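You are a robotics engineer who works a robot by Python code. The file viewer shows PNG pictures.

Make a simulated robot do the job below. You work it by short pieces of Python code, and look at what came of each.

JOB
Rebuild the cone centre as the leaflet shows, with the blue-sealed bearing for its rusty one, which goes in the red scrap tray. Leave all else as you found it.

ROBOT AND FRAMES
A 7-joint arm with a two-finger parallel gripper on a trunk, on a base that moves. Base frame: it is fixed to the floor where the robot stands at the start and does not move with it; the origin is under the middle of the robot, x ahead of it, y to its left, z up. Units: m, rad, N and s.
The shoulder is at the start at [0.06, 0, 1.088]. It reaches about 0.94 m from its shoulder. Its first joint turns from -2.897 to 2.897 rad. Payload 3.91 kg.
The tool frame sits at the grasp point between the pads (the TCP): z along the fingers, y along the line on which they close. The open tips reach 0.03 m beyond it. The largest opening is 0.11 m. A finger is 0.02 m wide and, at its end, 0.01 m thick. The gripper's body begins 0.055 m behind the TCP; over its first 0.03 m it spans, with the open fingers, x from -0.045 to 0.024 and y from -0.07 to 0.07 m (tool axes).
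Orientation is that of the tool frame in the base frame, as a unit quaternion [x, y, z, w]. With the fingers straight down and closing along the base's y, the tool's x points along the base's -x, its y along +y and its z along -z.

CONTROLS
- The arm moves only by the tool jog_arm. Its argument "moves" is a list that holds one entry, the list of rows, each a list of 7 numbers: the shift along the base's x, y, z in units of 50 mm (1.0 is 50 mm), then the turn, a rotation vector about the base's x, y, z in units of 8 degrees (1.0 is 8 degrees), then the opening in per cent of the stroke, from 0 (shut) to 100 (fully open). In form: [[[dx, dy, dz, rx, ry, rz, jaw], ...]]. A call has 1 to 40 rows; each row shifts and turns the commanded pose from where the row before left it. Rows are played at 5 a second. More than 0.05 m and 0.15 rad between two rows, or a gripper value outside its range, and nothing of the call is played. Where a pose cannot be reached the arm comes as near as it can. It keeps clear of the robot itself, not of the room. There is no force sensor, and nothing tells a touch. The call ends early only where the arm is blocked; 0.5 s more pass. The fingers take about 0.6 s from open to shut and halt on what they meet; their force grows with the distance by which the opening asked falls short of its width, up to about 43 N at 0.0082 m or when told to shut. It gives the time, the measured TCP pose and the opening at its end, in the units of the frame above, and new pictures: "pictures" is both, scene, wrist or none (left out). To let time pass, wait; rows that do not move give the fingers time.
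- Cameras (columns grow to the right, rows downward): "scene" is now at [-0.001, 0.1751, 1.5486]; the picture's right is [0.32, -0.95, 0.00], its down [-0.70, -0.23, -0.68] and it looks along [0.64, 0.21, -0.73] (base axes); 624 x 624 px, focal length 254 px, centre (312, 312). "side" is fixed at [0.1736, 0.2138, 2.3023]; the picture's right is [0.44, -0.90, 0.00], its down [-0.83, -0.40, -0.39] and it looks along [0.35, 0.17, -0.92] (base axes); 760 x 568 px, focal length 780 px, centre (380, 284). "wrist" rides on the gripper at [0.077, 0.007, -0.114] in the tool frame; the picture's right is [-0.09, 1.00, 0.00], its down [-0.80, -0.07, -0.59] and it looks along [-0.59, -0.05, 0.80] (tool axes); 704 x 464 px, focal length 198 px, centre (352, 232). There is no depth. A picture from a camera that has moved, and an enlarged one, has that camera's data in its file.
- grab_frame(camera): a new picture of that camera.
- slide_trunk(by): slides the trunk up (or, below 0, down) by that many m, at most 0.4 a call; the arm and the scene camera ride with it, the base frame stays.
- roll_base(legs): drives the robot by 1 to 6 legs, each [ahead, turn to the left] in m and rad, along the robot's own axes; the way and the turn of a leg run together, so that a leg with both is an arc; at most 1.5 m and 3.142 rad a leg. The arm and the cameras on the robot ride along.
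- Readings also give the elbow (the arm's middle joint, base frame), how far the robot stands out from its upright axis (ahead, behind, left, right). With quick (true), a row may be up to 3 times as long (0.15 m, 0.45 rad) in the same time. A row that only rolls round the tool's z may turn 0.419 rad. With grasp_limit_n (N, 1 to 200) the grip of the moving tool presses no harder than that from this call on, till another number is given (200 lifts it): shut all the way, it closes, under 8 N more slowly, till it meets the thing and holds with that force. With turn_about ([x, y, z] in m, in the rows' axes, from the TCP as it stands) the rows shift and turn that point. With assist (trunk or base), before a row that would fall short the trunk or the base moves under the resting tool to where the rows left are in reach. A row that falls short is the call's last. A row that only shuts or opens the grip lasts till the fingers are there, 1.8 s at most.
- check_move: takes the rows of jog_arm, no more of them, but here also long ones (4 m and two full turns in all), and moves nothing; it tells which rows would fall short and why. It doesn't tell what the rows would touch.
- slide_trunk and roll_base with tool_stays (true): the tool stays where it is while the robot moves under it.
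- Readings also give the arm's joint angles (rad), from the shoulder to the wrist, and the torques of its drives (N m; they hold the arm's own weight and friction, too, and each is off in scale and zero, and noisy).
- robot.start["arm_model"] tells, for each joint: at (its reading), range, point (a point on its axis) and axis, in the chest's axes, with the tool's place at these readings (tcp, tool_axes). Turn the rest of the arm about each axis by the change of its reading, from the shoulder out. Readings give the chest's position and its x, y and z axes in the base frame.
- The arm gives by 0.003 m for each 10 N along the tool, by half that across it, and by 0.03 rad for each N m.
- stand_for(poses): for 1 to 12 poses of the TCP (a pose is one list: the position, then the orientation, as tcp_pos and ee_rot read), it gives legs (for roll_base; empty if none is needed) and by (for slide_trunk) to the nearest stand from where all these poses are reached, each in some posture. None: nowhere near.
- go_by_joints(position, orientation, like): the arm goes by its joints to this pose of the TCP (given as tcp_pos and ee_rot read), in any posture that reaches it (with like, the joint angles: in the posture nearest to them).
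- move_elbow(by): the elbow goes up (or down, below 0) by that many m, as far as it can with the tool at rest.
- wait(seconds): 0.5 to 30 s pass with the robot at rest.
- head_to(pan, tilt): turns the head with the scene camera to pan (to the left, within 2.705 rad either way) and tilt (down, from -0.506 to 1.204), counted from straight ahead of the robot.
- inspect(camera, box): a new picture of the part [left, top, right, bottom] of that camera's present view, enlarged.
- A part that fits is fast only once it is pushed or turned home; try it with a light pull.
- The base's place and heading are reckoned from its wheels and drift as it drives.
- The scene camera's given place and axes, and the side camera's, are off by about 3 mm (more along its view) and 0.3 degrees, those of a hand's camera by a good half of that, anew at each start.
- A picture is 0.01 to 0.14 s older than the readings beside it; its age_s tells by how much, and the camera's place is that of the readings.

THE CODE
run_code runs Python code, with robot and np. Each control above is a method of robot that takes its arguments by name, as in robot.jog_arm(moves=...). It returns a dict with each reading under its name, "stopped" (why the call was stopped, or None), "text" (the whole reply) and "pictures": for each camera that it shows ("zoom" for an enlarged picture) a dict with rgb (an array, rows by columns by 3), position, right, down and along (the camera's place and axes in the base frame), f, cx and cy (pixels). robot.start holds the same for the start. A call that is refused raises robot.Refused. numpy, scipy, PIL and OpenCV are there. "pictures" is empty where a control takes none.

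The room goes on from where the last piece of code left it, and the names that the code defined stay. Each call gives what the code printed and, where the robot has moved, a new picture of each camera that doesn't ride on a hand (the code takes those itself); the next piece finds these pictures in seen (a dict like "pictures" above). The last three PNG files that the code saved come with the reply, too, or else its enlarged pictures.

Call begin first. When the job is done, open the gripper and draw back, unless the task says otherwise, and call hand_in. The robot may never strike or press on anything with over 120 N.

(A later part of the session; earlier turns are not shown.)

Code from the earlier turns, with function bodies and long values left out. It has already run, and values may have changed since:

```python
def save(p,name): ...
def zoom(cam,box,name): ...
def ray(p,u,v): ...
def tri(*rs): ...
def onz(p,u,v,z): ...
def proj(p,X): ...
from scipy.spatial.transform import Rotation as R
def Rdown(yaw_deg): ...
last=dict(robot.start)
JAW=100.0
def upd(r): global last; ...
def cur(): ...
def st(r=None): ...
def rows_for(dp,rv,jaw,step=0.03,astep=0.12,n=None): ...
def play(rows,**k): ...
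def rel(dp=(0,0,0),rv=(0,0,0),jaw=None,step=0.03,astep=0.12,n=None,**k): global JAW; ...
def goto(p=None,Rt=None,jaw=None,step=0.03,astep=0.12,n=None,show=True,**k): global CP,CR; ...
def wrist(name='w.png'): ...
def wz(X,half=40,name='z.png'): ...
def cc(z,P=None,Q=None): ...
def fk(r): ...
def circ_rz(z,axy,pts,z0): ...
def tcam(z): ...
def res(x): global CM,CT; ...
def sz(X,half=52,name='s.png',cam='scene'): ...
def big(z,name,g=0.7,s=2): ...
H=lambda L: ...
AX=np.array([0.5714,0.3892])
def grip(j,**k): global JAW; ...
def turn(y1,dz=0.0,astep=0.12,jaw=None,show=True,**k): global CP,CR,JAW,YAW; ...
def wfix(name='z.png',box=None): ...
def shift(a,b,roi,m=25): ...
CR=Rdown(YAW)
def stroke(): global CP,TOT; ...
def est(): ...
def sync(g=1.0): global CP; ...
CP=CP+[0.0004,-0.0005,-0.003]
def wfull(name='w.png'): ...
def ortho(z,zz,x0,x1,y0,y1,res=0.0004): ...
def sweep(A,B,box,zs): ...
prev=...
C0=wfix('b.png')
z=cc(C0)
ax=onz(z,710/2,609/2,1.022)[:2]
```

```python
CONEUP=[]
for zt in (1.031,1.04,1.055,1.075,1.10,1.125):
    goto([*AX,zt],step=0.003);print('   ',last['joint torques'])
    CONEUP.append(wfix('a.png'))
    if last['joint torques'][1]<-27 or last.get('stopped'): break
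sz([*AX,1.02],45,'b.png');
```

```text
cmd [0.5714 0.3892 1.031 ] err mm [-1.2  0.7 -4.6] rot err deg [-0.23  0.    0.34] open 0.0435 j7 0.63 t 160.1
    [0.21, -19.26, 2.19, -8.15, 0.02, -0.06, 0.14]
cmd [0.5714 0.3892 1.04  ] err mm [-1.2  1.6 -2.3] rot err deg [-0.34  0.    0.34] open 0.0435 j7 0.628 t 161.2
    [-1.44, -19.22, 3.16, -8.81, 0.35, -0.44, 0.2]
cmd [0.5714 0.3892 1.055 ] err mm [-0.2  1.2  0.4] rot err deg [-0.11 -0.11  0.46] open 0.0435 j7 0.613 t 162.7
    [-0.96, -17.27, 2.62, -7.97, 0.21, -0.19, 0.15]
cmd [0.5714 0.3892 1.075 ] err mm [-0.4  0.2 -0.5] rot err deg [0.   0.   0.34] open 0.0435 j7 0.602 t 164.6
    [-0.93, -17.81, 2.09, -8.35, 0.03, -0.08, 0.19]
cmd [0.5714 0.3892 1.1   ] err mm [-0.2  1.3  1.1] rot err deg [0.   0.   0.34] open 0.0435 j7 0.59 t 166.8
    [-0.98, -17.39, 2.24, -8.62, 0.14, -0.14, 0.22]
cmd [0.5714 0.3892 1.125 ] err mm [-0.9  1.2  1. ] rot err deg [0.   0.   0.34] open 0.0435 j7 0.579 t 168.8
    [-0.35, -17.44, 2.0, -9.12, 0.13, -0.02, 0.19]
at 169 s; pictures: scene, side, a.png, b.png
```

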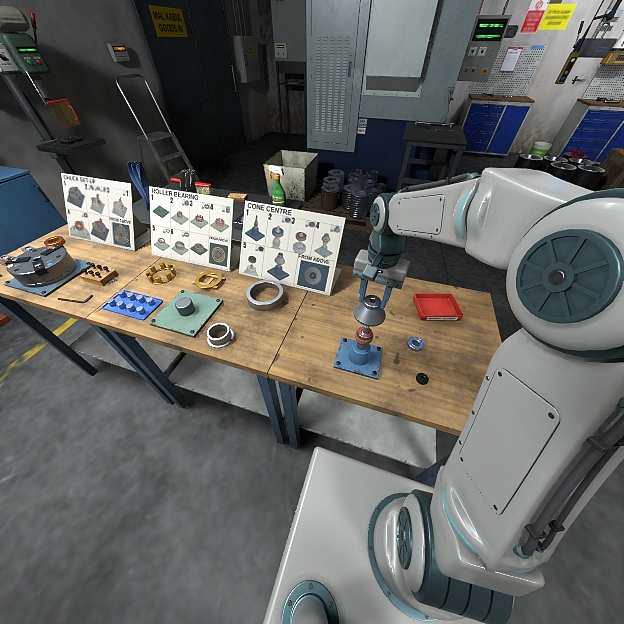

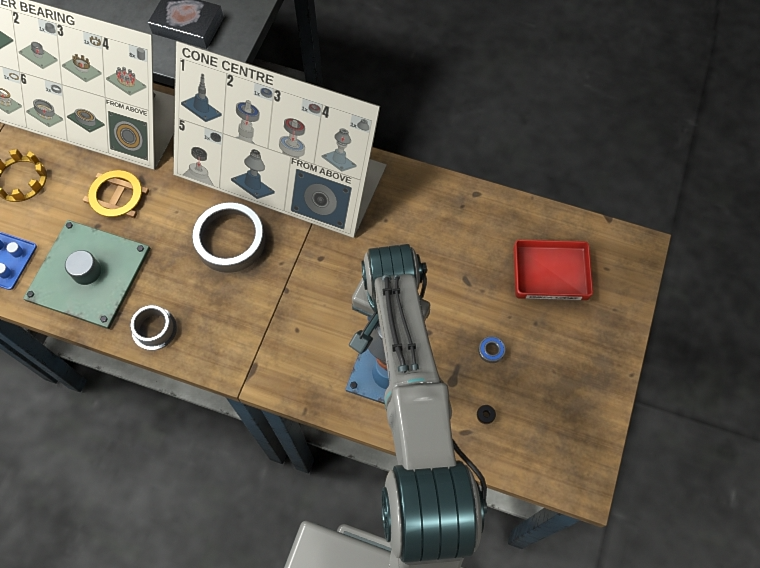

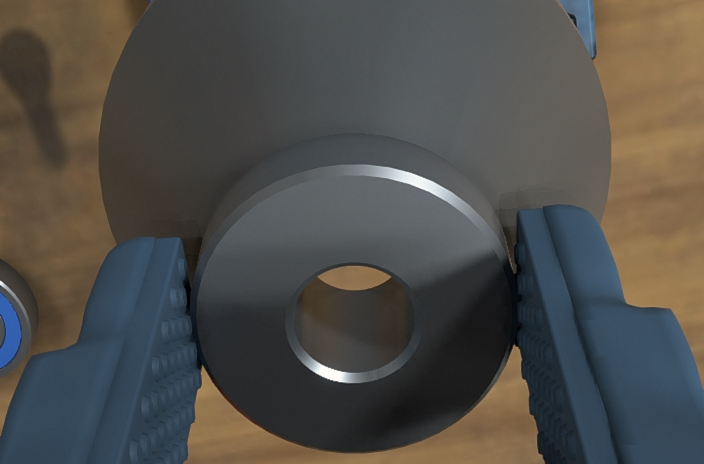

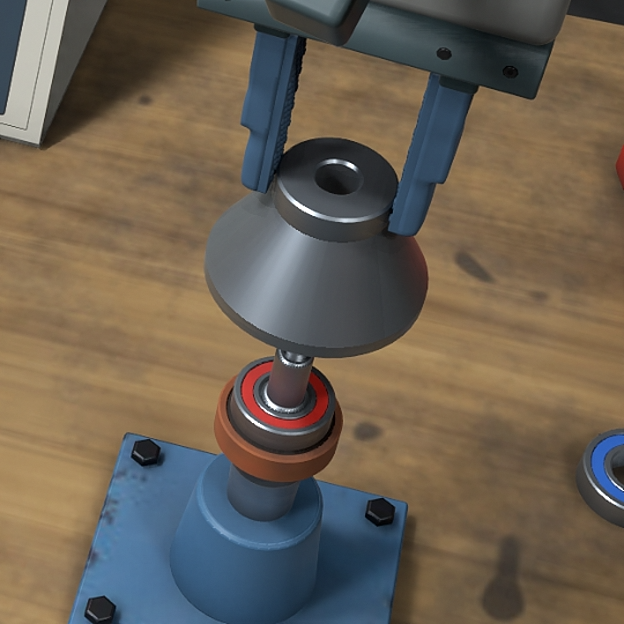

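```python
CONEREF=wfix('a.png',[234,60,470,216]);CONEREFS=sz([*AX,1.02],45,'b.png')
goto([0.60,0.075,1.125],step=0.02)
goto([0.60,0.075,0.93],step=0.02)
def touch(zmin,dz=0.0015,thr=2.5,verbose=True):
    t0=[];zs=[]
    while CP[2]-dz>=zmin-1e-6:
        goto(CP-[0,0,dz],show=False)
        tq=last['joint torques'];s=tq[1]+tq[3]
        if verbose: print(round(CP[2],4),last['tcp_pos'],tq)
        t0.append(s);zs.append(last['tcp_pos'][2])
        if len(t0)>=3 and abs(zs[-1]-zs[-2])<0.0004 and abs(zs[-2]-zs[-3])<0.0008 and t0[-1]-t0[-3]>thr: return True
        if len(t0)>=3 and t0[-1]-min(t0)>thr+5: return True
    return False
goto([0.60,0.075,0.921],step=0.004)
print(touch(0.898))
```

```text
cmd [0.6   0.075 1.125] err mm [ 1.  -0.5  1.3] rot err deg [0.   0.   0.34] open 0.0435 j7 -0.213 t 172.5
cmd [0.6   0.075 0.93 ] err mm [-0.8  1.2  1.2] rot err deg [0.   0.   0.34] open 0.0435 j7 -0.168 t 174.9
cmd [0.6   0.075 0.921] err mm [-0.6  1.6  1.8] rot err deg [0.   0.   0.34] open 0.0435 j7 -0.164 t 175.9
0.9195 [0.5992, 0.0754, 0.9203] [-0.27, -20.01, 1.16, -6.07, 0.06, -0.2, 0.18]
0.918 [0.5985, 0.0771, 0.9196] [-0.19, -20.4, 1.14, -5.44, 0.08, -0.15, 0.14]
0.9165 [0.5993, 0.0753, 0.9181] [-0.9, -20.61, 1.03, -5.88, 0.03, -0.17, 0.21]
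0.915 [0.5994, 0.0764, 0.9165] [-1.0, -20.33, 1.33, -5.93, 0.08, -0.13, 0.19]
0.9135 [0.6006, 0.0759, 0.9153] [-0.17, -20.97, 1.38, -5.12, 0.09, -0.17, 0.19]
0.912 [0.6007, 0.0759, 0.9148] [-0.5, -19.88, 1.42, -5.28, 0.01, -0.26, 0.11]
0.9105 [0.6008, 0.0759, 0.9148] [-0.53, -17.28, -0.05, -3.61, -0.22, -0.11, 0.27]
True
at 180 s; pictures: scene, side, a.png, b.png
```

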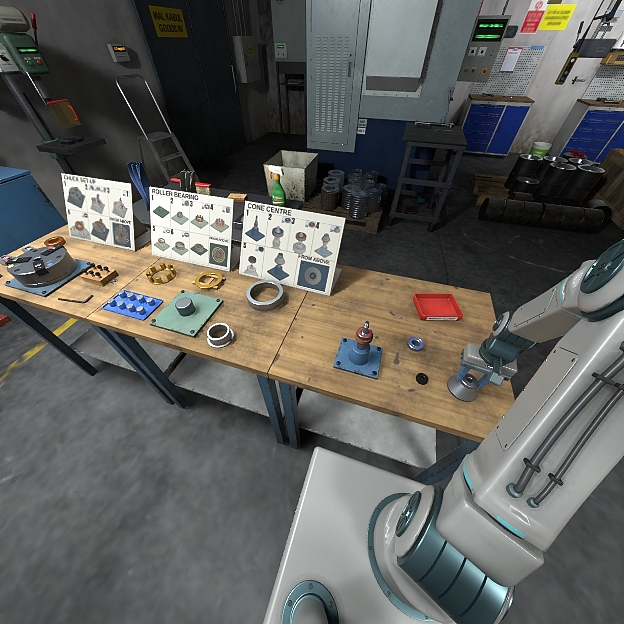

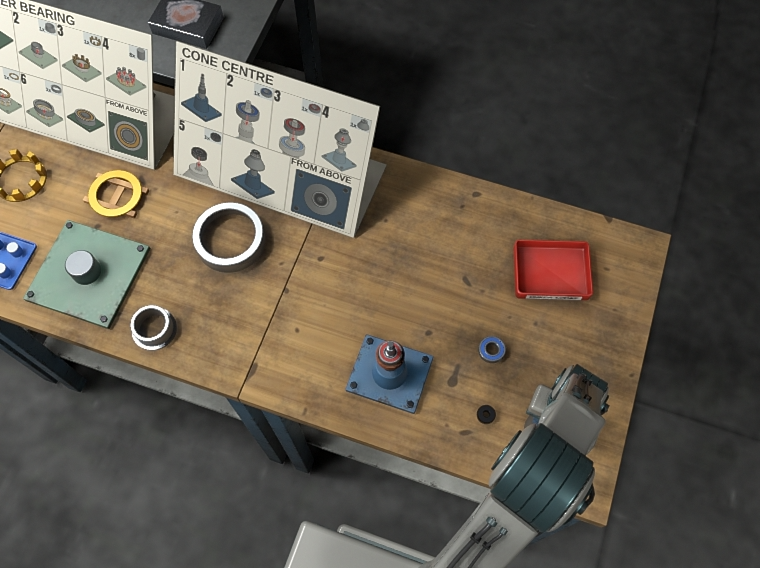

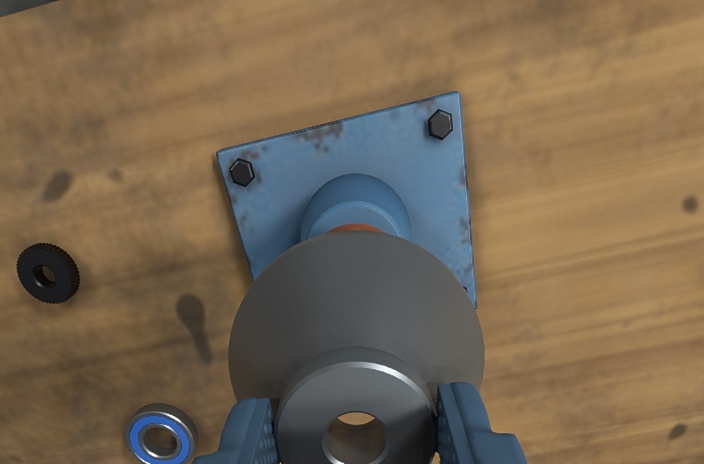

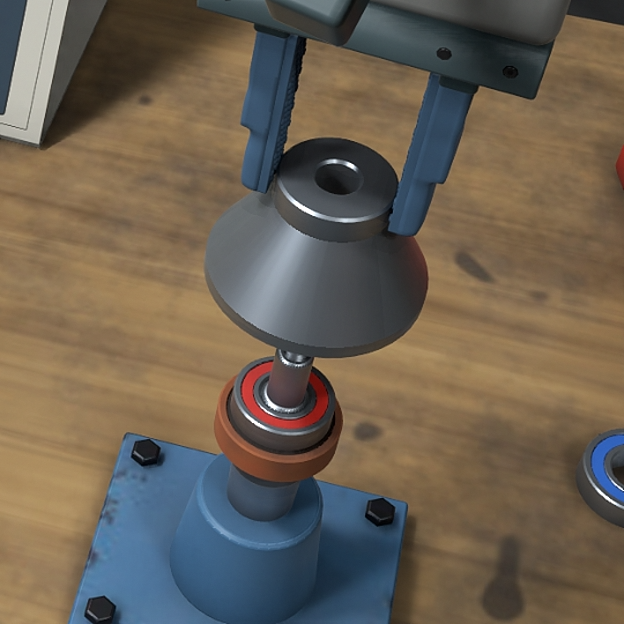

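```python
CONEXY=np.array([0.6005,0.0759]);CONEZ=0.9148
grip(58);st()
goto(CP+[0,0,0.025],step=0.006);sync(0.6)
a=wfix('a.png')
goto([0.60,0.075,1.07]);sync(0.4)
goto([*AX,1.07],jaw=58);sync(0.4)
goto([*AX,1.03],step=0.008);sync(0.3)
B0=wfix('b.png',[294,140,412,218]);big(B0,'b.png',0.7)
REFB=sz([*AX,0.98],26,'c.png')
```

```text
t 180.1 p [0.5989 0.0752 0.9111] eul [0.   0.   0.34] open 0.0638 q [0.386, 0.534, 0.063, 2.065, -0.066, 0.543, -0.164] tau [-0.5, -16.41, 1.2, -4.15, 0.11, -0.03, 0.24] chest [0.1108, 0.1641, 1.089]
cmd [0.6    0.075  0.9355] err mm [1.2 0.9 1.4] rot err deg [0.   0.   0.34] open 0.0638 j7 -0.169 t 181.6
sync mm [0.5 1.5 0.7]
cmd [0.6   0.075 1.07 ] err mm [-2.2  1.2  0.3] rot err deg [0.   0.   0.34] open 0.0638 j7 -0.201 t 183.1
sync mm [-1.8  0.4  0.6]
cmd [0.5714 0.3892 1.07  ] err mm [-0.2 -2.1  1.2] rot err deg [-0.11  0.    0.23] open 0.0638 j7 0.583 t 185.7
sync mm [-0.2 -1.9  0.8]
cmd [0.5714 0.3892 1.03  ] err mm [-1.2 -1.7  0.5] rot err deg [0.   0.   0.34] open 0.0638 j7 0.606 t 187.3
sync mm [-0.6 -1.2  0.2]
at 187 s; pictures: scene, side, a.png, b.png, c.png
```

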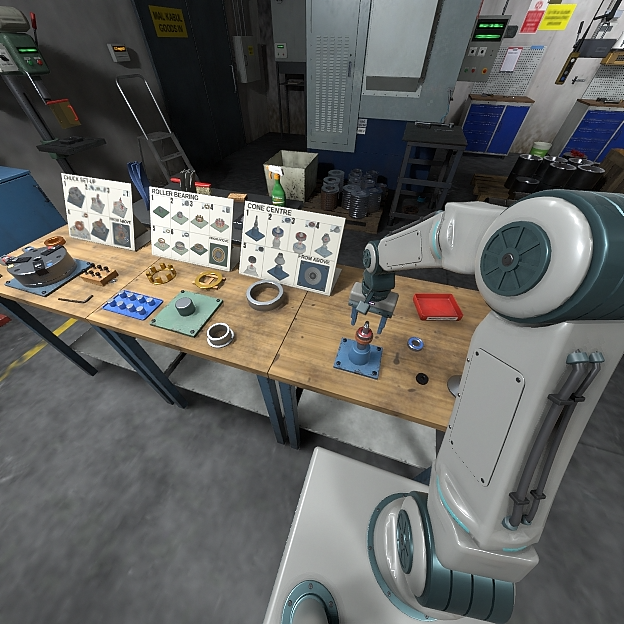

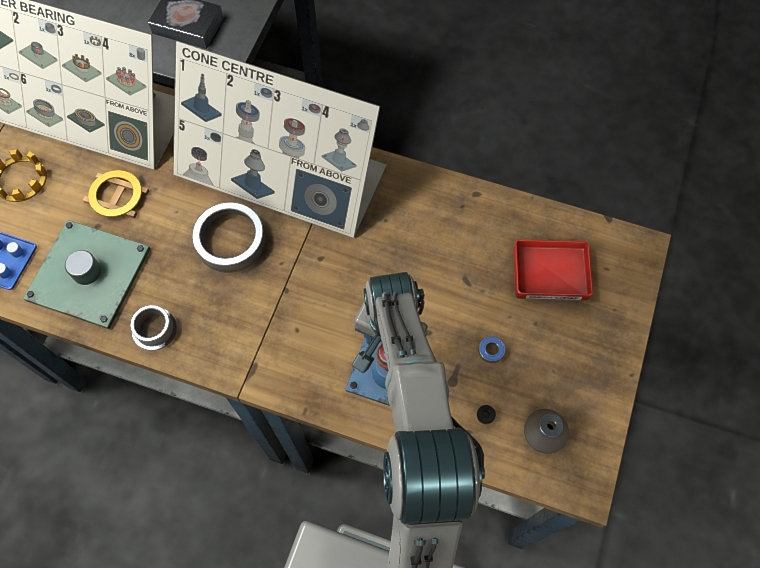

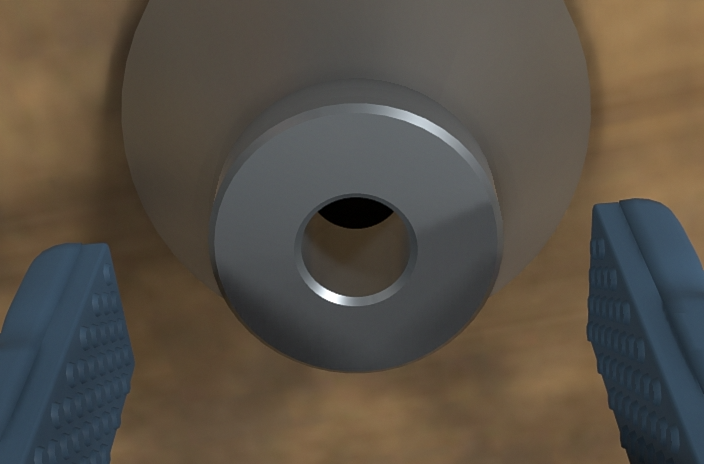

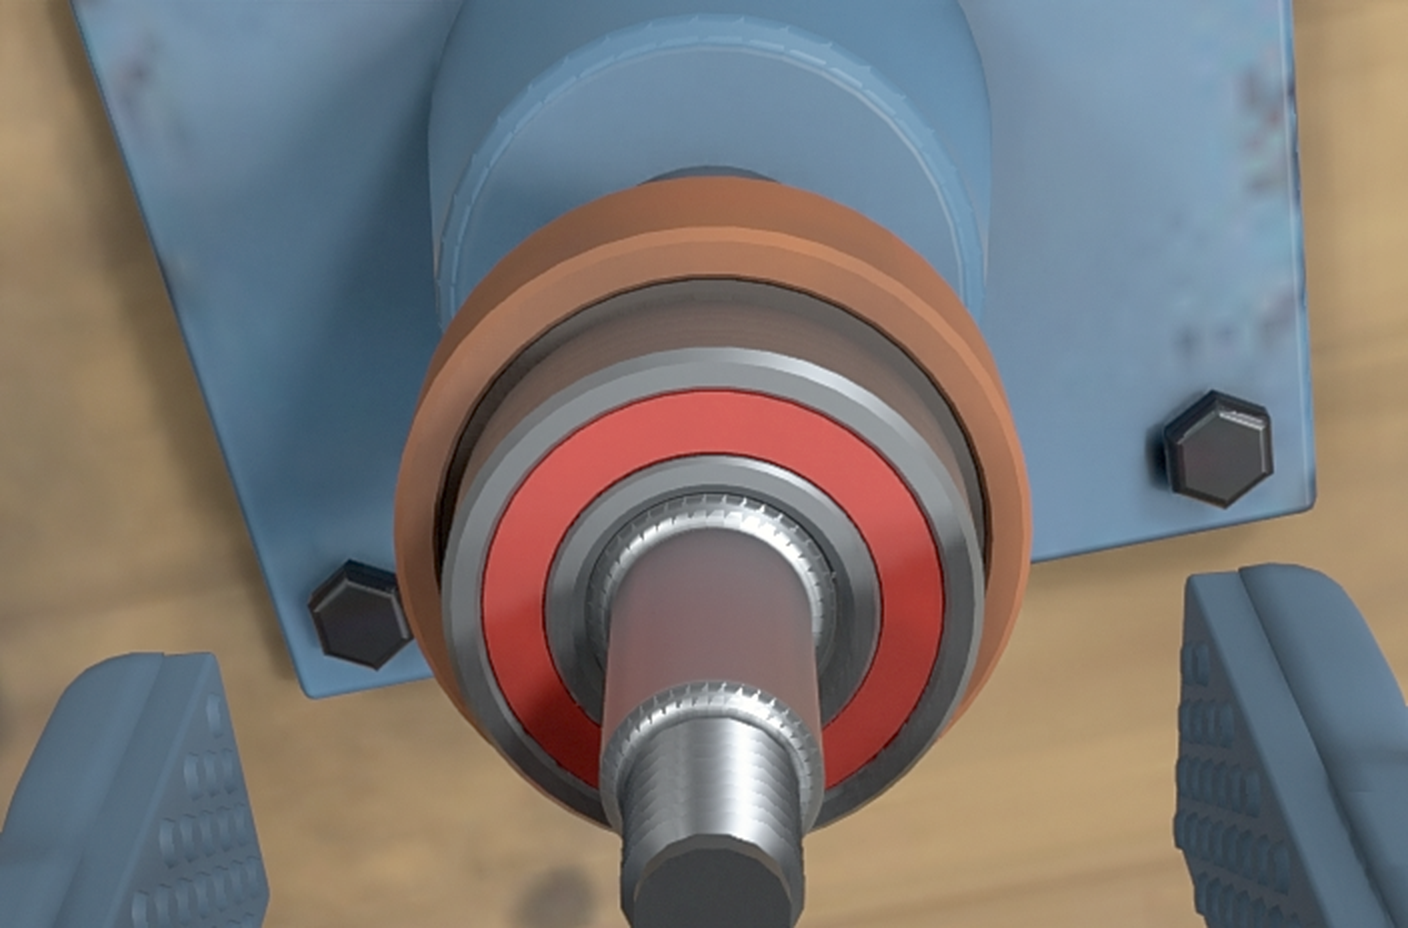

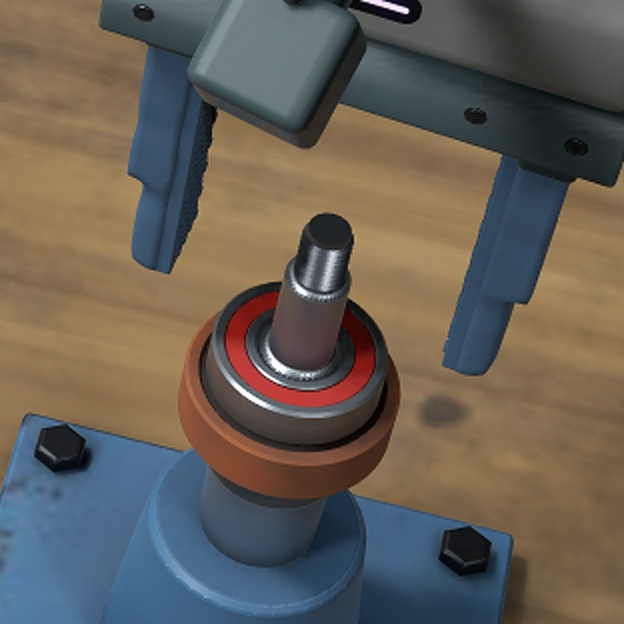

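```python
z=cc(B0);ax=onz(z,713/2,921/2,1.022)[:2];print(ax)
print('red seal outer',circ_rz(z,ax,H([(713,390),(481,605),(945,600)]),0.98))
print('red seal inner',circ_rz(z,ax,H([(713,453),(544,605),(883,600)]),0.98))
print('red outer top',circ_rz(z,ax,H([(713,347),(442,600),(985,600)]),0.98))
print('red outer bot',circ_rz(z,ax,H([(713,290),(452,520),(975,520)]),0.98))
print('rust top',circ_rz(z,ax,H([(713,226),(394,530),(1032,520)]),0.96))
print('rust bot',circ_rz(z,ax,H([(713,176),(425,410),(1003,410)]),0.96))
print('shoulder',circ_rz(z,ax,H([(713,682),(601,790),(826,790)]),1.0))
print('seat red',circ_rz(z,ax,H([(713,494),(592,605),(834,605)]),1.0))
```

```text
[0.572  0.3891]
red seal outer (array([0.0176, 0.9787]), np.float64(0.00027304571002449013))
red seal inner (array([0.0129, 0.9786]), np.float64(0.00031927178813992603))
red outer top (array([0.0206, 0.9785]), np.float64(0.0003130984499070087))
red outer bot (array([0.021 , 0.9668]), np.float64(0.000381992676690833))
rust top (array([0.0255, 0.9664]), np.float64(0.0003451501239869169))
rust bot (array([0.025 , 0.9513]), np.float64(0.0005039311201245171))
shoulder (array([0.0076, 1.0048]), np.float64(0.0001468394378883759))
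seat red (array([0.0093, 0.9773]), np.float64(0.0002886027675210751))
at 187 s; pictures: none, as the robot has not moved
```

```python
BOX2=[294,160,412,238]
goto([0.5716,0.3892,0.9995],step=0.005);st()
a=wfix('a.png',BOX2)
grip(0);st()
RED0=wfix('b.png',BOX2)
assert 0.038<last['opening']<0.044
for zt in (1.005,1.015,1.03,1.05,1.075):
    goto([0.5716,0.3892,zt],step=0.003);print('   ',last['joint torques'])
    if last['joint torques'][1]<-24 or last.get('stopped'): break
RED1=wfix('c.png',BOX2)
```

```text
cmd [0.5716 0.3892 0.9995] err mm [ 1.1  1.8 -1.4] rot err deg [0.   0.   0.23] open 0.0638 j7 0.623 t 189.2
t 189.2 p [0.5727 0.391  0.9981] eul [0.   0.   0.23] open 0.0638 q [-0.175, 0.41, 0.257, 1.953, -0.145, 0.796, 0.623] tau [-0.51, -15.79, 1.52, -5.3, 0.06, -0.15, 0.2] chest [0.1109, 0.1641, 1.089]
t 190.1 p [0.5718 0.3888 0.9992] eul [-0.11  0.    0.23] open 0.0411 q [-0.176, 0.41, 0.257, 1.953, -0.147, 0.798, 0.627] tau [-1.8, -15.65, 2.87, -5.5, 0.37, -0.32, 0.16] chest [0.1109, 0.1639, 1.089]
cmd [0.5716 0.3892 1.005 ] err mm [ 0.2 -0.1 -0.9] rot err deg [-0.11  0.    0.23] open 0.0411 j7 0.621 t 190.8
    [-0.76, -15.95, 2.97, -5.22, 0.31, -0.21, 0.19]
cmd [0.5716 0.3892 1.015 ] err mm [ 0.5  1.  -1. ] rot err deg [-0.11  0.    0.23] open 0.0411 j7 0.614 t 192.0
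    [-0.57, -15.79, 1.79, -5.41, 0.16, -0.01, 0.17]
cmd [0.5716 0.3892 1.03  ] err mm [-0.7  1.5  0.5] rot err deg [0.   0.   0.23] open 0.0411 j7 0.606 t 193.6
    [-0.79, -15.16, 1.57, -4.93, 0.12, -0.1, 0.16]
cmd [0.5716 0.3892 1.05  ] err mm [1.6 0.7 0.3] rot err deg [0.   0.   0.23] open 0.0411 j7 0.595 t 195.2
    [-0.26, -14.37, 1.57, -6.09, 0.11, -0.07, 0.12]
cmd [0.5716 0.3892 1.075 ] err mm [0.4 0.3 1.3] rot err deg [0.   0.   0.23] open 0.0411 j7 0.583 t 197.4
    [-0.89, -14.56, 1.57, -6.2, 0.14, -0.01, 0.15]
at 197 s; pictures: scene, side, a.png, b.png, c.png
```

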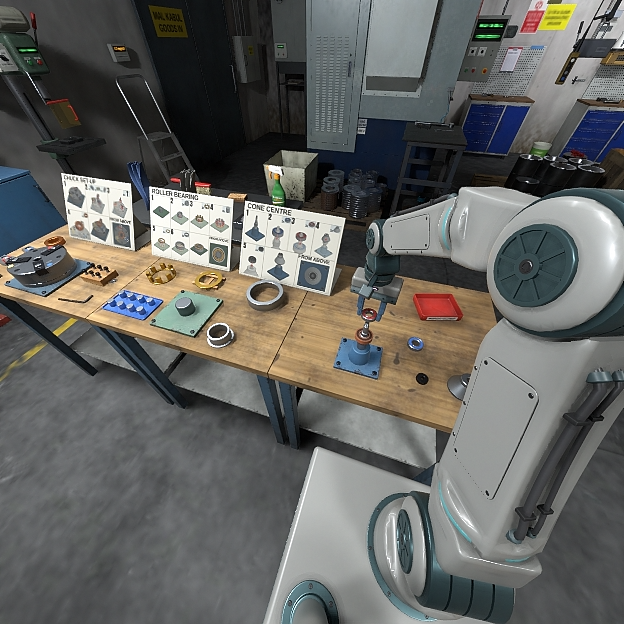

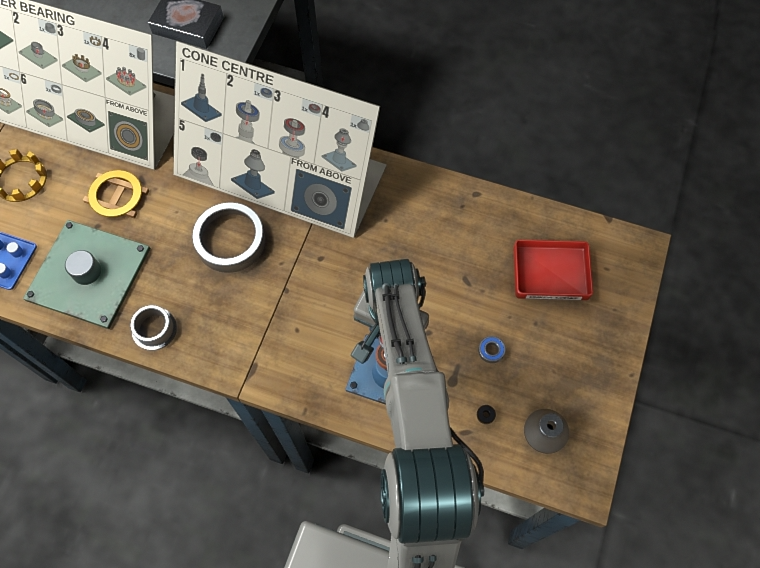

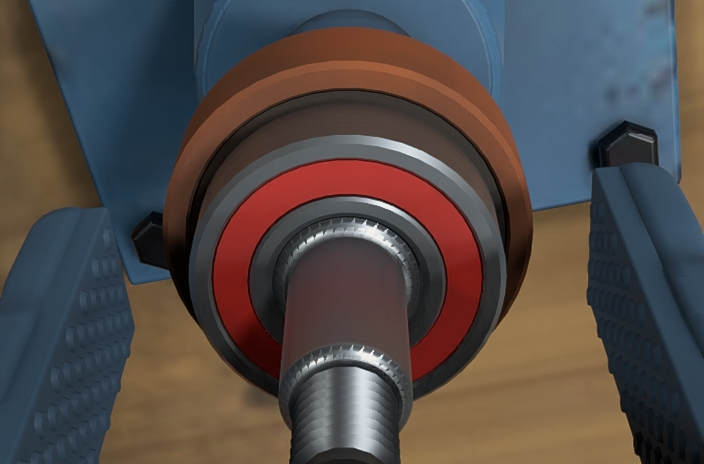

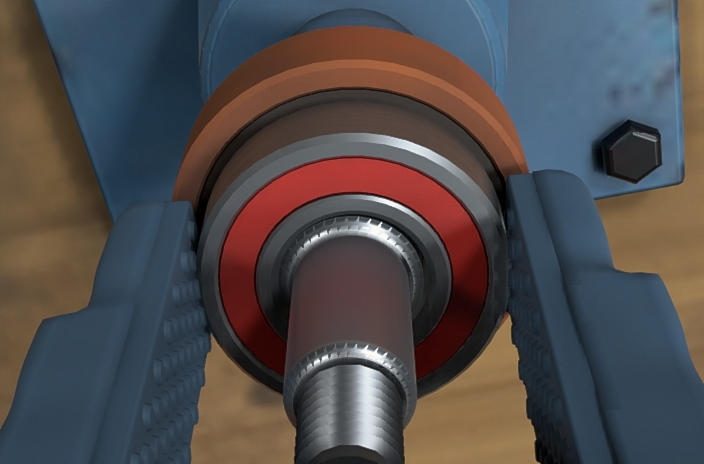

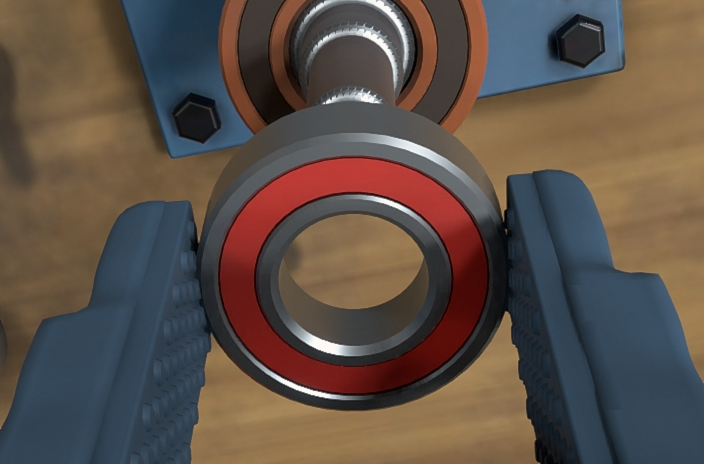

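```python
goto([0.71,0.12,1.075],step=0.025)
goto([0.71,0.12,0.89],step=0.025)
goto([0.71,0.12,0.878],step=0.004)
ok=touch(0.862);print(ok)
REDXY=cur()[0][:2];REDZ=cur()[0][2]
if ok:
    goto(CP+[0,0,0.002])
    grip(58);st()
    goto(CP+[0,0,0.025],step=0.006);sync(0.6)
    a=wfix('a.png')
```

```text
cmd [0.71  0.12  1.075] err mm [-1.1  1.5  1.9] rot err deg [-0.11  0.    0.23] open 0.0411 j7 -0.031 t 200.6
cmd [0.71 0.12 0.89] err mm [1.  2.2 0.1] rot err deg [-0.11  0.    0.23] open 0.0411 j7 0.0 t 202.6
cmd [0.71  0.12  0.878] err mm [-0.2  0.9  0.9] rot err deg [-0.11  0.    0.23] open 0.0411 j7 -0.002 t 203.8
0.8765 [0.7106, 0.1196, 0.8774] [0.0, -21.18, 1.44, -4.67, 0.15, -0.08, 0.2]
0.875 [0.7095, 0.1197, 0.8757] [-0.45, -21.46, 1.53, -4.84, 0.06, -0.14, 0.17]
0.8735 [0.7106, 0.1198, 0.8742] [-1.01, -21.29, 1.34, -4.93, 0.11, -0.24, 0.19]
0.872 [0.7089, 0.1217, 0.8724] [-0.4, -20.18, 1.58, -4.7, 0.14, -0.3, 0.12]
0.8705 [0.7089, 0.1217, 0.8724] [-0.27, -18.26, 1.48, -3.99, 0.15, -0.08, 0.15]
0.869 [0.7089, 0.1217, 0.8724] [-1.01, -16.94, 1.24, -3.3, 0.12, -0.36, 0.18]
True
cmd [0.71  0.12  0.871] err mm [-1.1  1.7  1.4] rot err deg [0.   0.   0.23] open 0.0411 j7 -0.002 t 206.9
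t 207.5 p [0.7091 0.1202 0.8717] eul [0.   0.   0.23] open 0.0636 q [0.283, 0.791, 0.105, 1.688, -0.122, 0.668, -0.002] tau [-0.92, -21.86, 0.96, -4.55, 0.05, -0.15, 0.2] chest [0.1108, 0.1639, 1.0879]
cmd [0.71  0.12  0.896] err mm [0.2 1.9 1.2] rot err deg [0.   0.   0.23] open 0.0636 j7 -0.005 t 208.9
sync mm [-0.1  1.3  1. ]
at 209 s; pictures: scene, side, a.png
```

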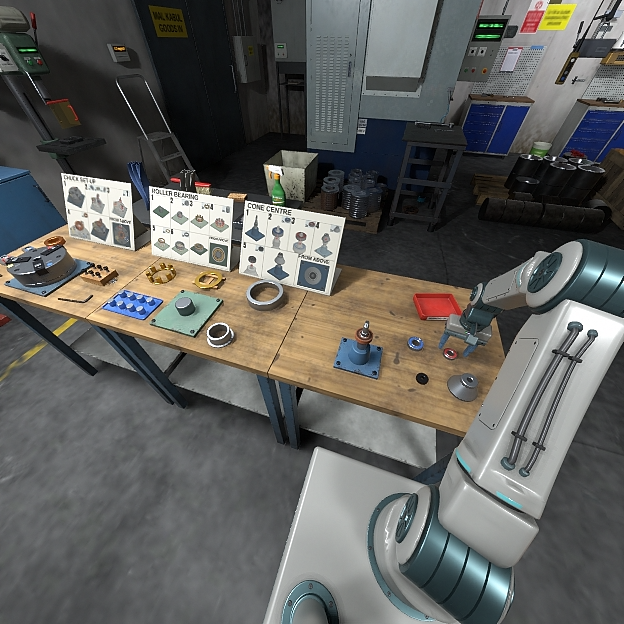

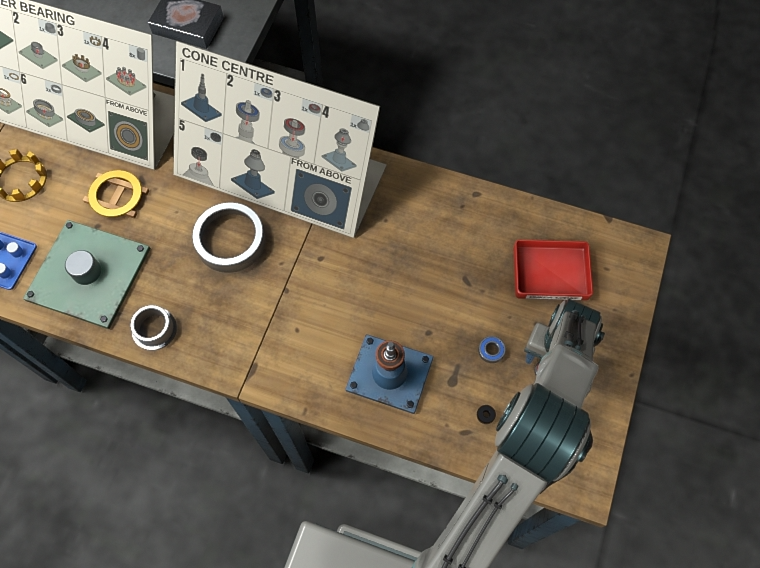

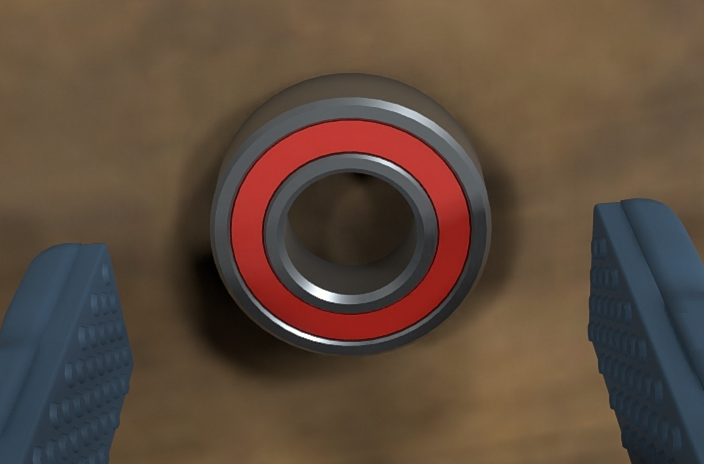

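```python
goto([0.71,0.12,0.96]);sync(0.3)
def chk(way):
    rows=[];p=CP.copy();Q=CR
    for P,Rt in way:
        rows+=rows_for(np.array(P)-p,(Rt*Q.inv()).as_rotvec(),JAW,n=1);p=np.array(P);Q=Rt
    print(robot.check_move(moves=[[[float(x) for x in r] for r in rows]])['text'])
chk([([0.90,0.187,0.96],Rdown(25)),([0.90,0.187,0.876],Rdown(25))])
Rt=Rdown(25)*R.from_euler('y',0,degrees=True)
for tilt in (8,15):
    Rt=R.from_euler('z',25,degrees=True)*R.from_euler('y',-tilt,degrees=True)*R.from_quat([0,1,0,0]);print(Rt.apply([0,0,1]))
    chk([([0.90,0.187,0.96],Rt),([0.90,0.187,0.876],Rt)])
goto([0.71,0.12,1.07]);sync(0.3)
goto([*AX,1.07],jaw=66);sync(0.4)
goto([*AX,1.03],step=0.008);sync(0.3)
goto([*AX,0.9845],step=0.006)
RU0=wfix('a.png',BOX2)
```

```text
cmd [0.71 0.12 0.96] err mm [ 1.1 -0.6 -1.4] rot err deg [0.   0.   0.23] open 0.0636 j7 -0.021 t 209.9
sync mm [ 1.  -0.5 -1.5]
every row is in reach
[ 0.1261  0.0588 -0.9903]
every row is in reach
[ 0.2346  0.1094 -0.9659]
every row is in reach
cmd [0.71 0.12 1.07] err mm [-0.6  1.6  0.5] rot err deg [0.   0.   0.23] open 0.0636 j7 -0.04 t 211.1
sync mm [-0.3  1.   0.4]
cmd [0.5714 0.3892 1.07  ] err mm [-0.3  0.2 -0.9] rot err deg [-0.11  0.    0.23] open 0.0726 j7 0.595 t 213.7
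sync mm [-0.3 -1.  -0.9]
cmd [0.5714 0.3892 1.03  ] err mm [-0.3  0.7  0.8] rot err deg [0.   0.   0.23] open 0.0726 j7 0.614 t 215.1
sync mm [0.5 0.5 0.7]
cmd [0.5714 0.3892 0.9845] err mm [0.1 0.1 0. ] rot err deg [0.   0.   0.23] open 0.0726 j7 0.639 t 217.1
at 217 s; pictures: scene, side, a.png
```

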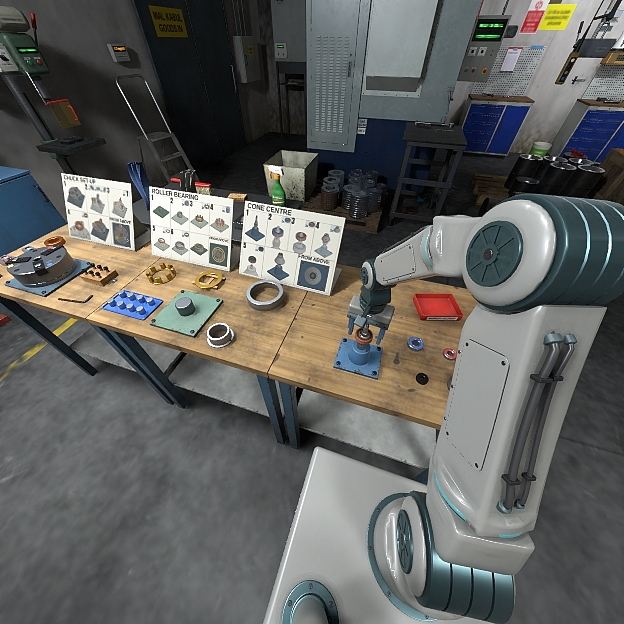

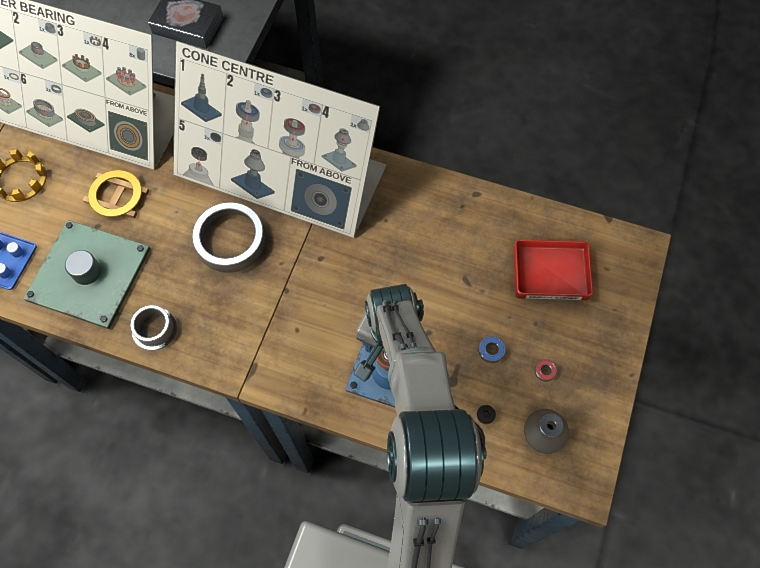

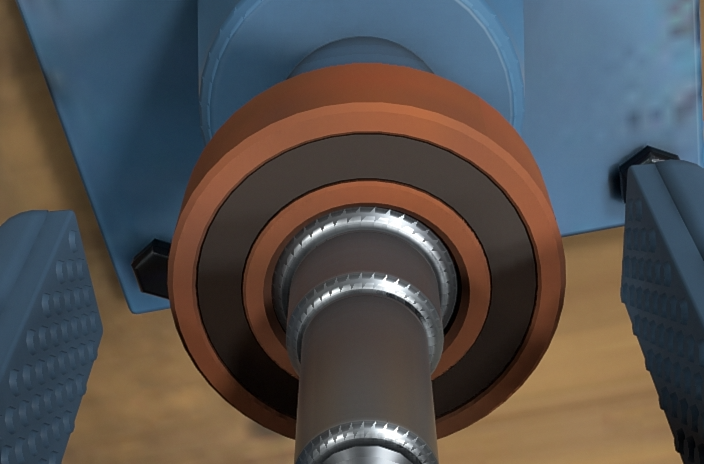

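```python
goto(CP+[0,0.0013,0])
a=wfix('a.png',BOX2)
grip(0);st()
RU1=wfix('b.png',BOX2);REFRU=sz([*AX,0.97],26,'s.png')
assert 0.048<last['opening']<0.054
XY=CP[:2].copy()
for zt in (0.99,1.0,1.015,1.035,1.055,1.075):
    goto([*XY,zt],step=0.003);print('   ',last['joint torques'])
    if last['joint torques'][1]<-24 or last.get('stopped'): break
RU2=wfix('c.png',BOX2)
```

```text
cmd [0.5714 0.3905 0.9845] err mm [ 0.1 -0.7  0.2] rot err deg [0.   0.   0.23] open 0.0726 j7 0.641 t 217.7
t 218.6 p [0.5714 0.3901 0.9845] eul [0.   0.   0.34] open 0.0508 q [-0.164, 0.435, 0.271, 1.967, -0.166, 0.761, 0.642] tau [-0.27, -16.02, 1.69, -4.75, 0.1, -0.16, 0.16] chest [0.1098, 0.1643, 1.0877]
cmd [0.5714 0.3905 0.99  ] err mm [ 0.5 -0.4  0.9] rot err deg [0.   0.   0.23] open 0.0508 j7 0.637 t 219.3
    [-0.93, -16.18, 1.71, -5.49, 0.03, -0.21, 0.19]
cmd [0.5714 0.3905 1.    ] err mm [ 0.1  0.6 -1. ] rot err deg [0.   0.   0.34] open 0.0508 j7 0.634 t 220.7
    [0.01, -16.33, 1.65, -5.52, 0.15, 0.0, 0.16]
cmd [0.5714 0.3905 1.015 ] err mm [0.7 0.1 0.5] rot err deg [0.   0.   0.34] open 0.0508 j7 0.623 t 222.2
    [-1.25, -16.1, 1.75, -5.79, 0.09, -0.17, 0.19]
cmd [0.5714 0.3905 1.035 ] err mm [-0.9  0.5  0. ] rot err deg [0.   0.   0.23] open 0.0508 j7 0.611 t 223.8
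    [-1.1, -15.62, 2.08, -6.44, 0.13, -0.04, 0.17]
cmd [0.5714 0.3905 1.055 ] err mm [-0.8 -0.2  0.8] rot err deg [0.   0.   0.34] open 0.0508 j7 0.599 t 225.6
    [-0.7, -14.91, 1.57, -6.24, 0.07, -0.14, 0.21]
cmd [0.5714 0.3905 1.075 ] err mm [ 0.9 -0.4  3.2] rot err deg [0.   0.   0.34] open 0.0508 j7 0.588 t 227.3
    [-0.25, -14.32, 1.49, -6.43, 0.13, -0.03, 0.12]
at 227 s; pictures: scene, side, b.png, s.png, c.png
```

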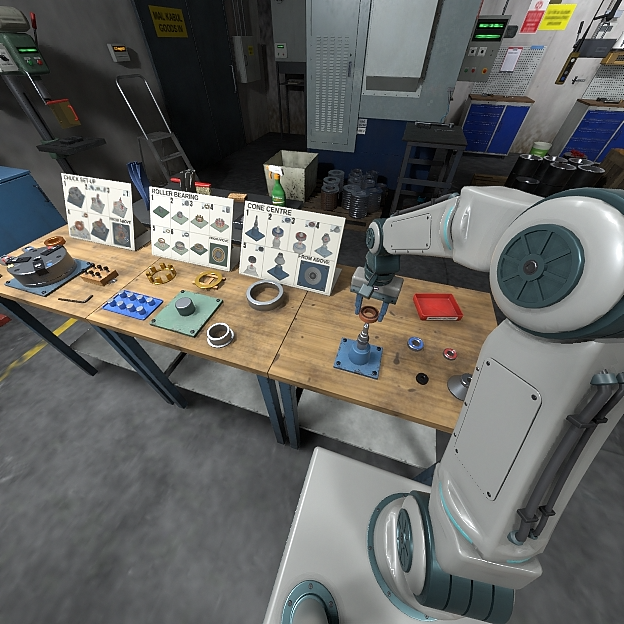

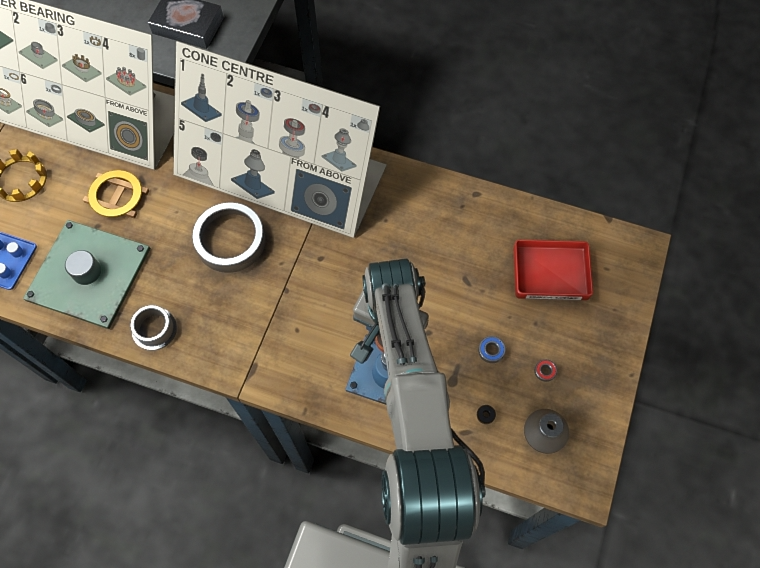

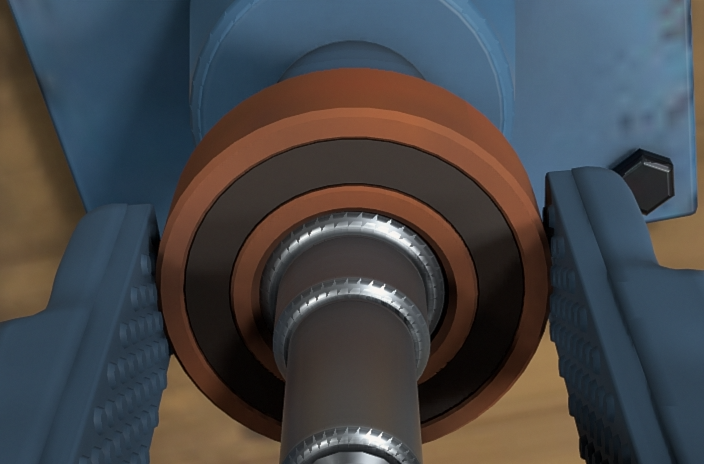

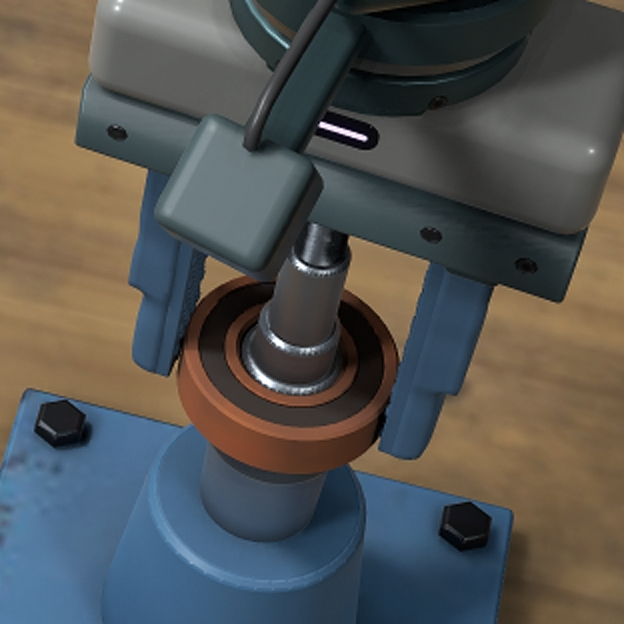

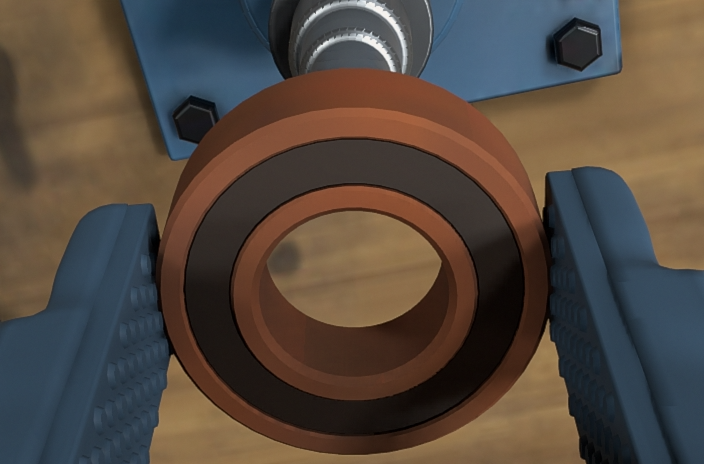

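```python
goto([0.75,0.25,1.06],10,step=0.025)
goto([0.895,0.183,0.95],25,step=0.02);YAW=25;st()
TR=wfull('a.png')
sz([0.9,0.185,0.86],50,'b.png',cam='side')
sz([0.9,0.185,0.88],35,'c.png');
```

```text
cmd [0.75 0.25 1.06] err mm [ 0.4 -1.   1.8] rot err deg [ 0.25 -0.21  0.33] open 0.0508 j7 0.052 t 229.8
cmd [0.895 0.183 0.95 ] err mm [ 0.8 -0.9  1.7] rot err deg [-0.02  0.11  0.07] open 0.0508 j7 -0.372 t 232.3
t 232.3 p [0.8958 0.1821 0.9517] eul [ 0.02  0.11 25.07] open 0.0508 q [0.15, 1.267, 0.229, 0.45, -0.22, 1.438, -0.372] tau [-0.93, -29.02, 1.49, -6.98, 0.07, -0.04, 0.15] chest [0.1102, 0.1643, 1.0877]
at 232 s; pictures: scene, side, a.png, b.png, c.png
```

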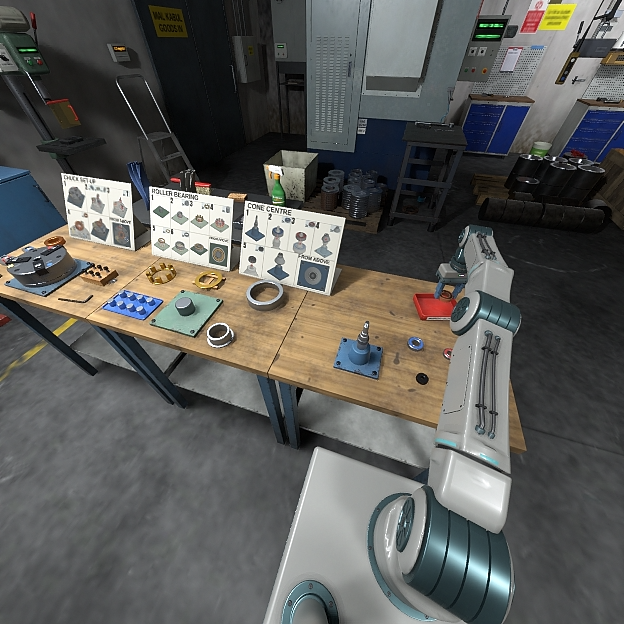

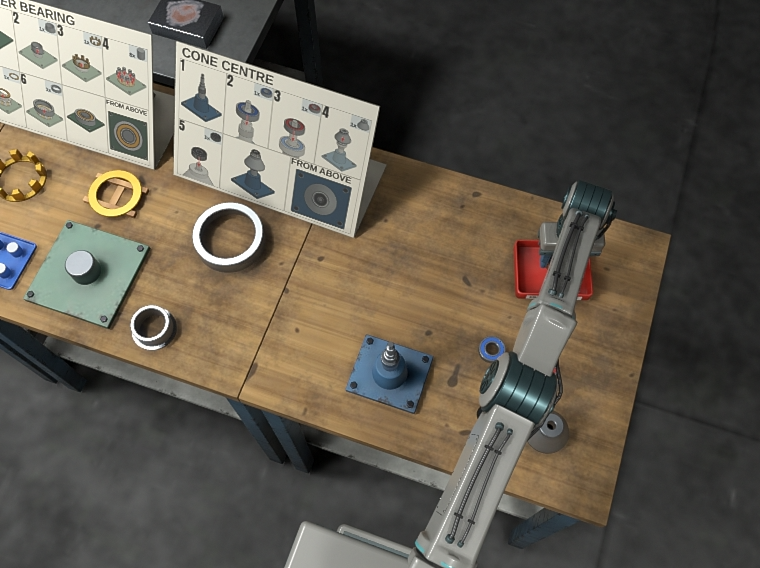

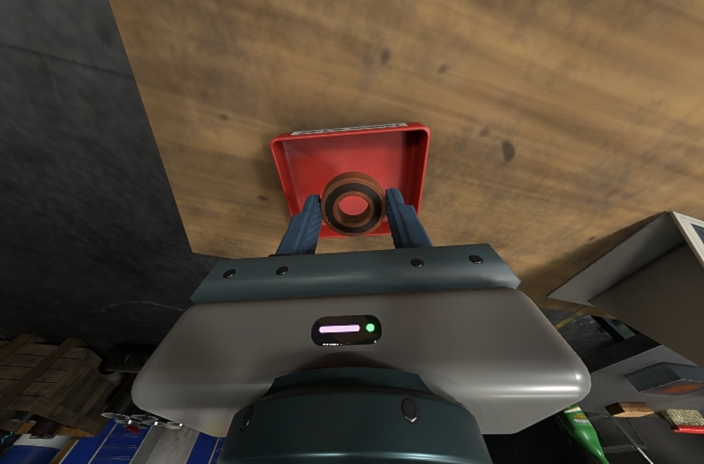

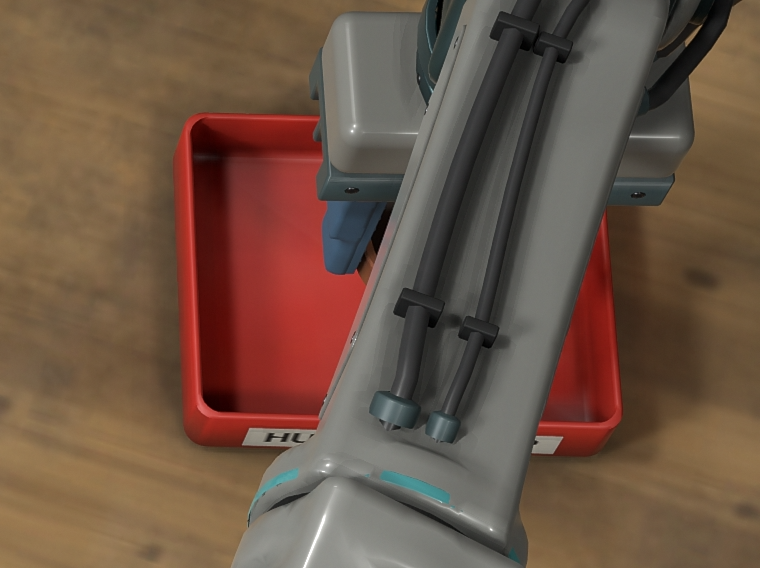

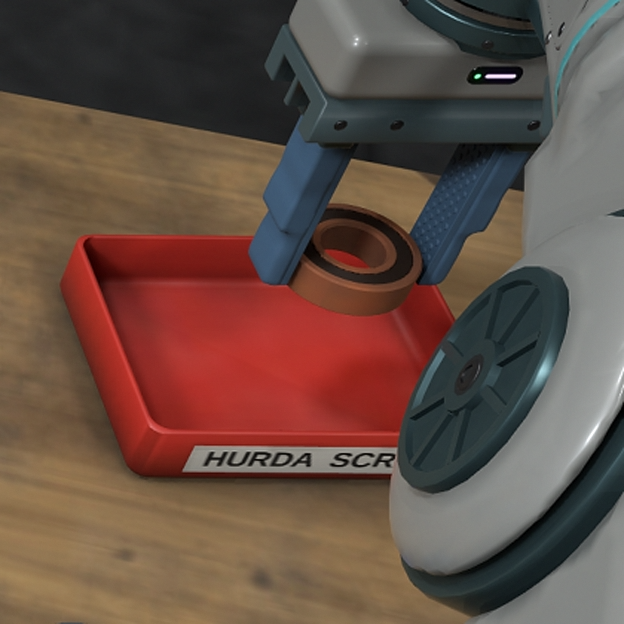

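```python
z=cc(TR)
cs=[onz(z,*p,0.868) for p in [(272,138),(431,126),(297,239),(418,232)]];print(cs,np.mean(cs,0))
print([Rdown(25).inv().apply(c-CP)[:2] for c in cs])
goto([0.90,0.185,0.90],step=0.01)
goto([0.90,0.185,0.883],step=0.004)
ok=touch(0.866,thr=3.5);print(ok)
a=wfull('a.png')
```

```text
[array([0.8844, 0.1003, 0.868 ]), array([0.8264, 0.2312, 0.868 ]), array([0.9938, 0.1437, 0.868 ]), array([0.9317, 0.2818, 0.868 ])] [0.9091 0.1892 0.868 ]
[array([ 0.0446, -0.0705]), array([0.0418, 0.0727]), array([-0.0729, -0.0774]), array([-0.075,  0.074])]
cmd [0.9   0.185 0.9  ] err mm [1.6 0.2 2.8] rot err deg [ 0.09  0.14 -0.04] open 0.0508 j7 -0.374 t 233.9
cmd [0.9   0.185 0.883] err mm [ 0.9 -1.6  1.2] rot err deg [ 0.09  0.14 -0.04] open 0.0508 j7 -0.374 t 235.4
0.8815 [0.8999, 0.1841, 0.8823] [-0.05, -29.22, 1.33, -7.1, 0.06, -0.17, 0.13]
0.88 [0.9014, 0.1831, 0.8821] [-0.52, -29.32, 2.16, -6.48, 0.13, -0.22, 0.21]
0.8785 [0.9016, 0.1835, 0.879] [-0.99, -29.48, 1.65, -6.73, 0.13, -0.06, 0.1]
0.877 [0.9018, 0.1831, 0.8781] [-0.5, -29.56, 1.94, -7.07, 0.11, -0.1, 0.2]
0.8755 [0.8998, 0.1847, 0.8775] [-0.1, -29.48, 1.92, -6.85, 0.14, -0.24, 0.23]
0.874 [0.8999, 0.184, 0.8763] [-1.28, -27.89, 2.15, -6.01, 0.11, -0.15, 0.26]
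0.8725 [0.9001, 0.184, 0.8762] [-1.63, -25.7, 1.54, -5.57, 0.12, -0.37, 0.22]
0.871 [0.9001, 0.184, 0.8762] [-0.72, -24.67, 1.29, -5.16, 0.11, -0.41, 0.1]
True
at 239 s; pictures: scene, side, a.png
```

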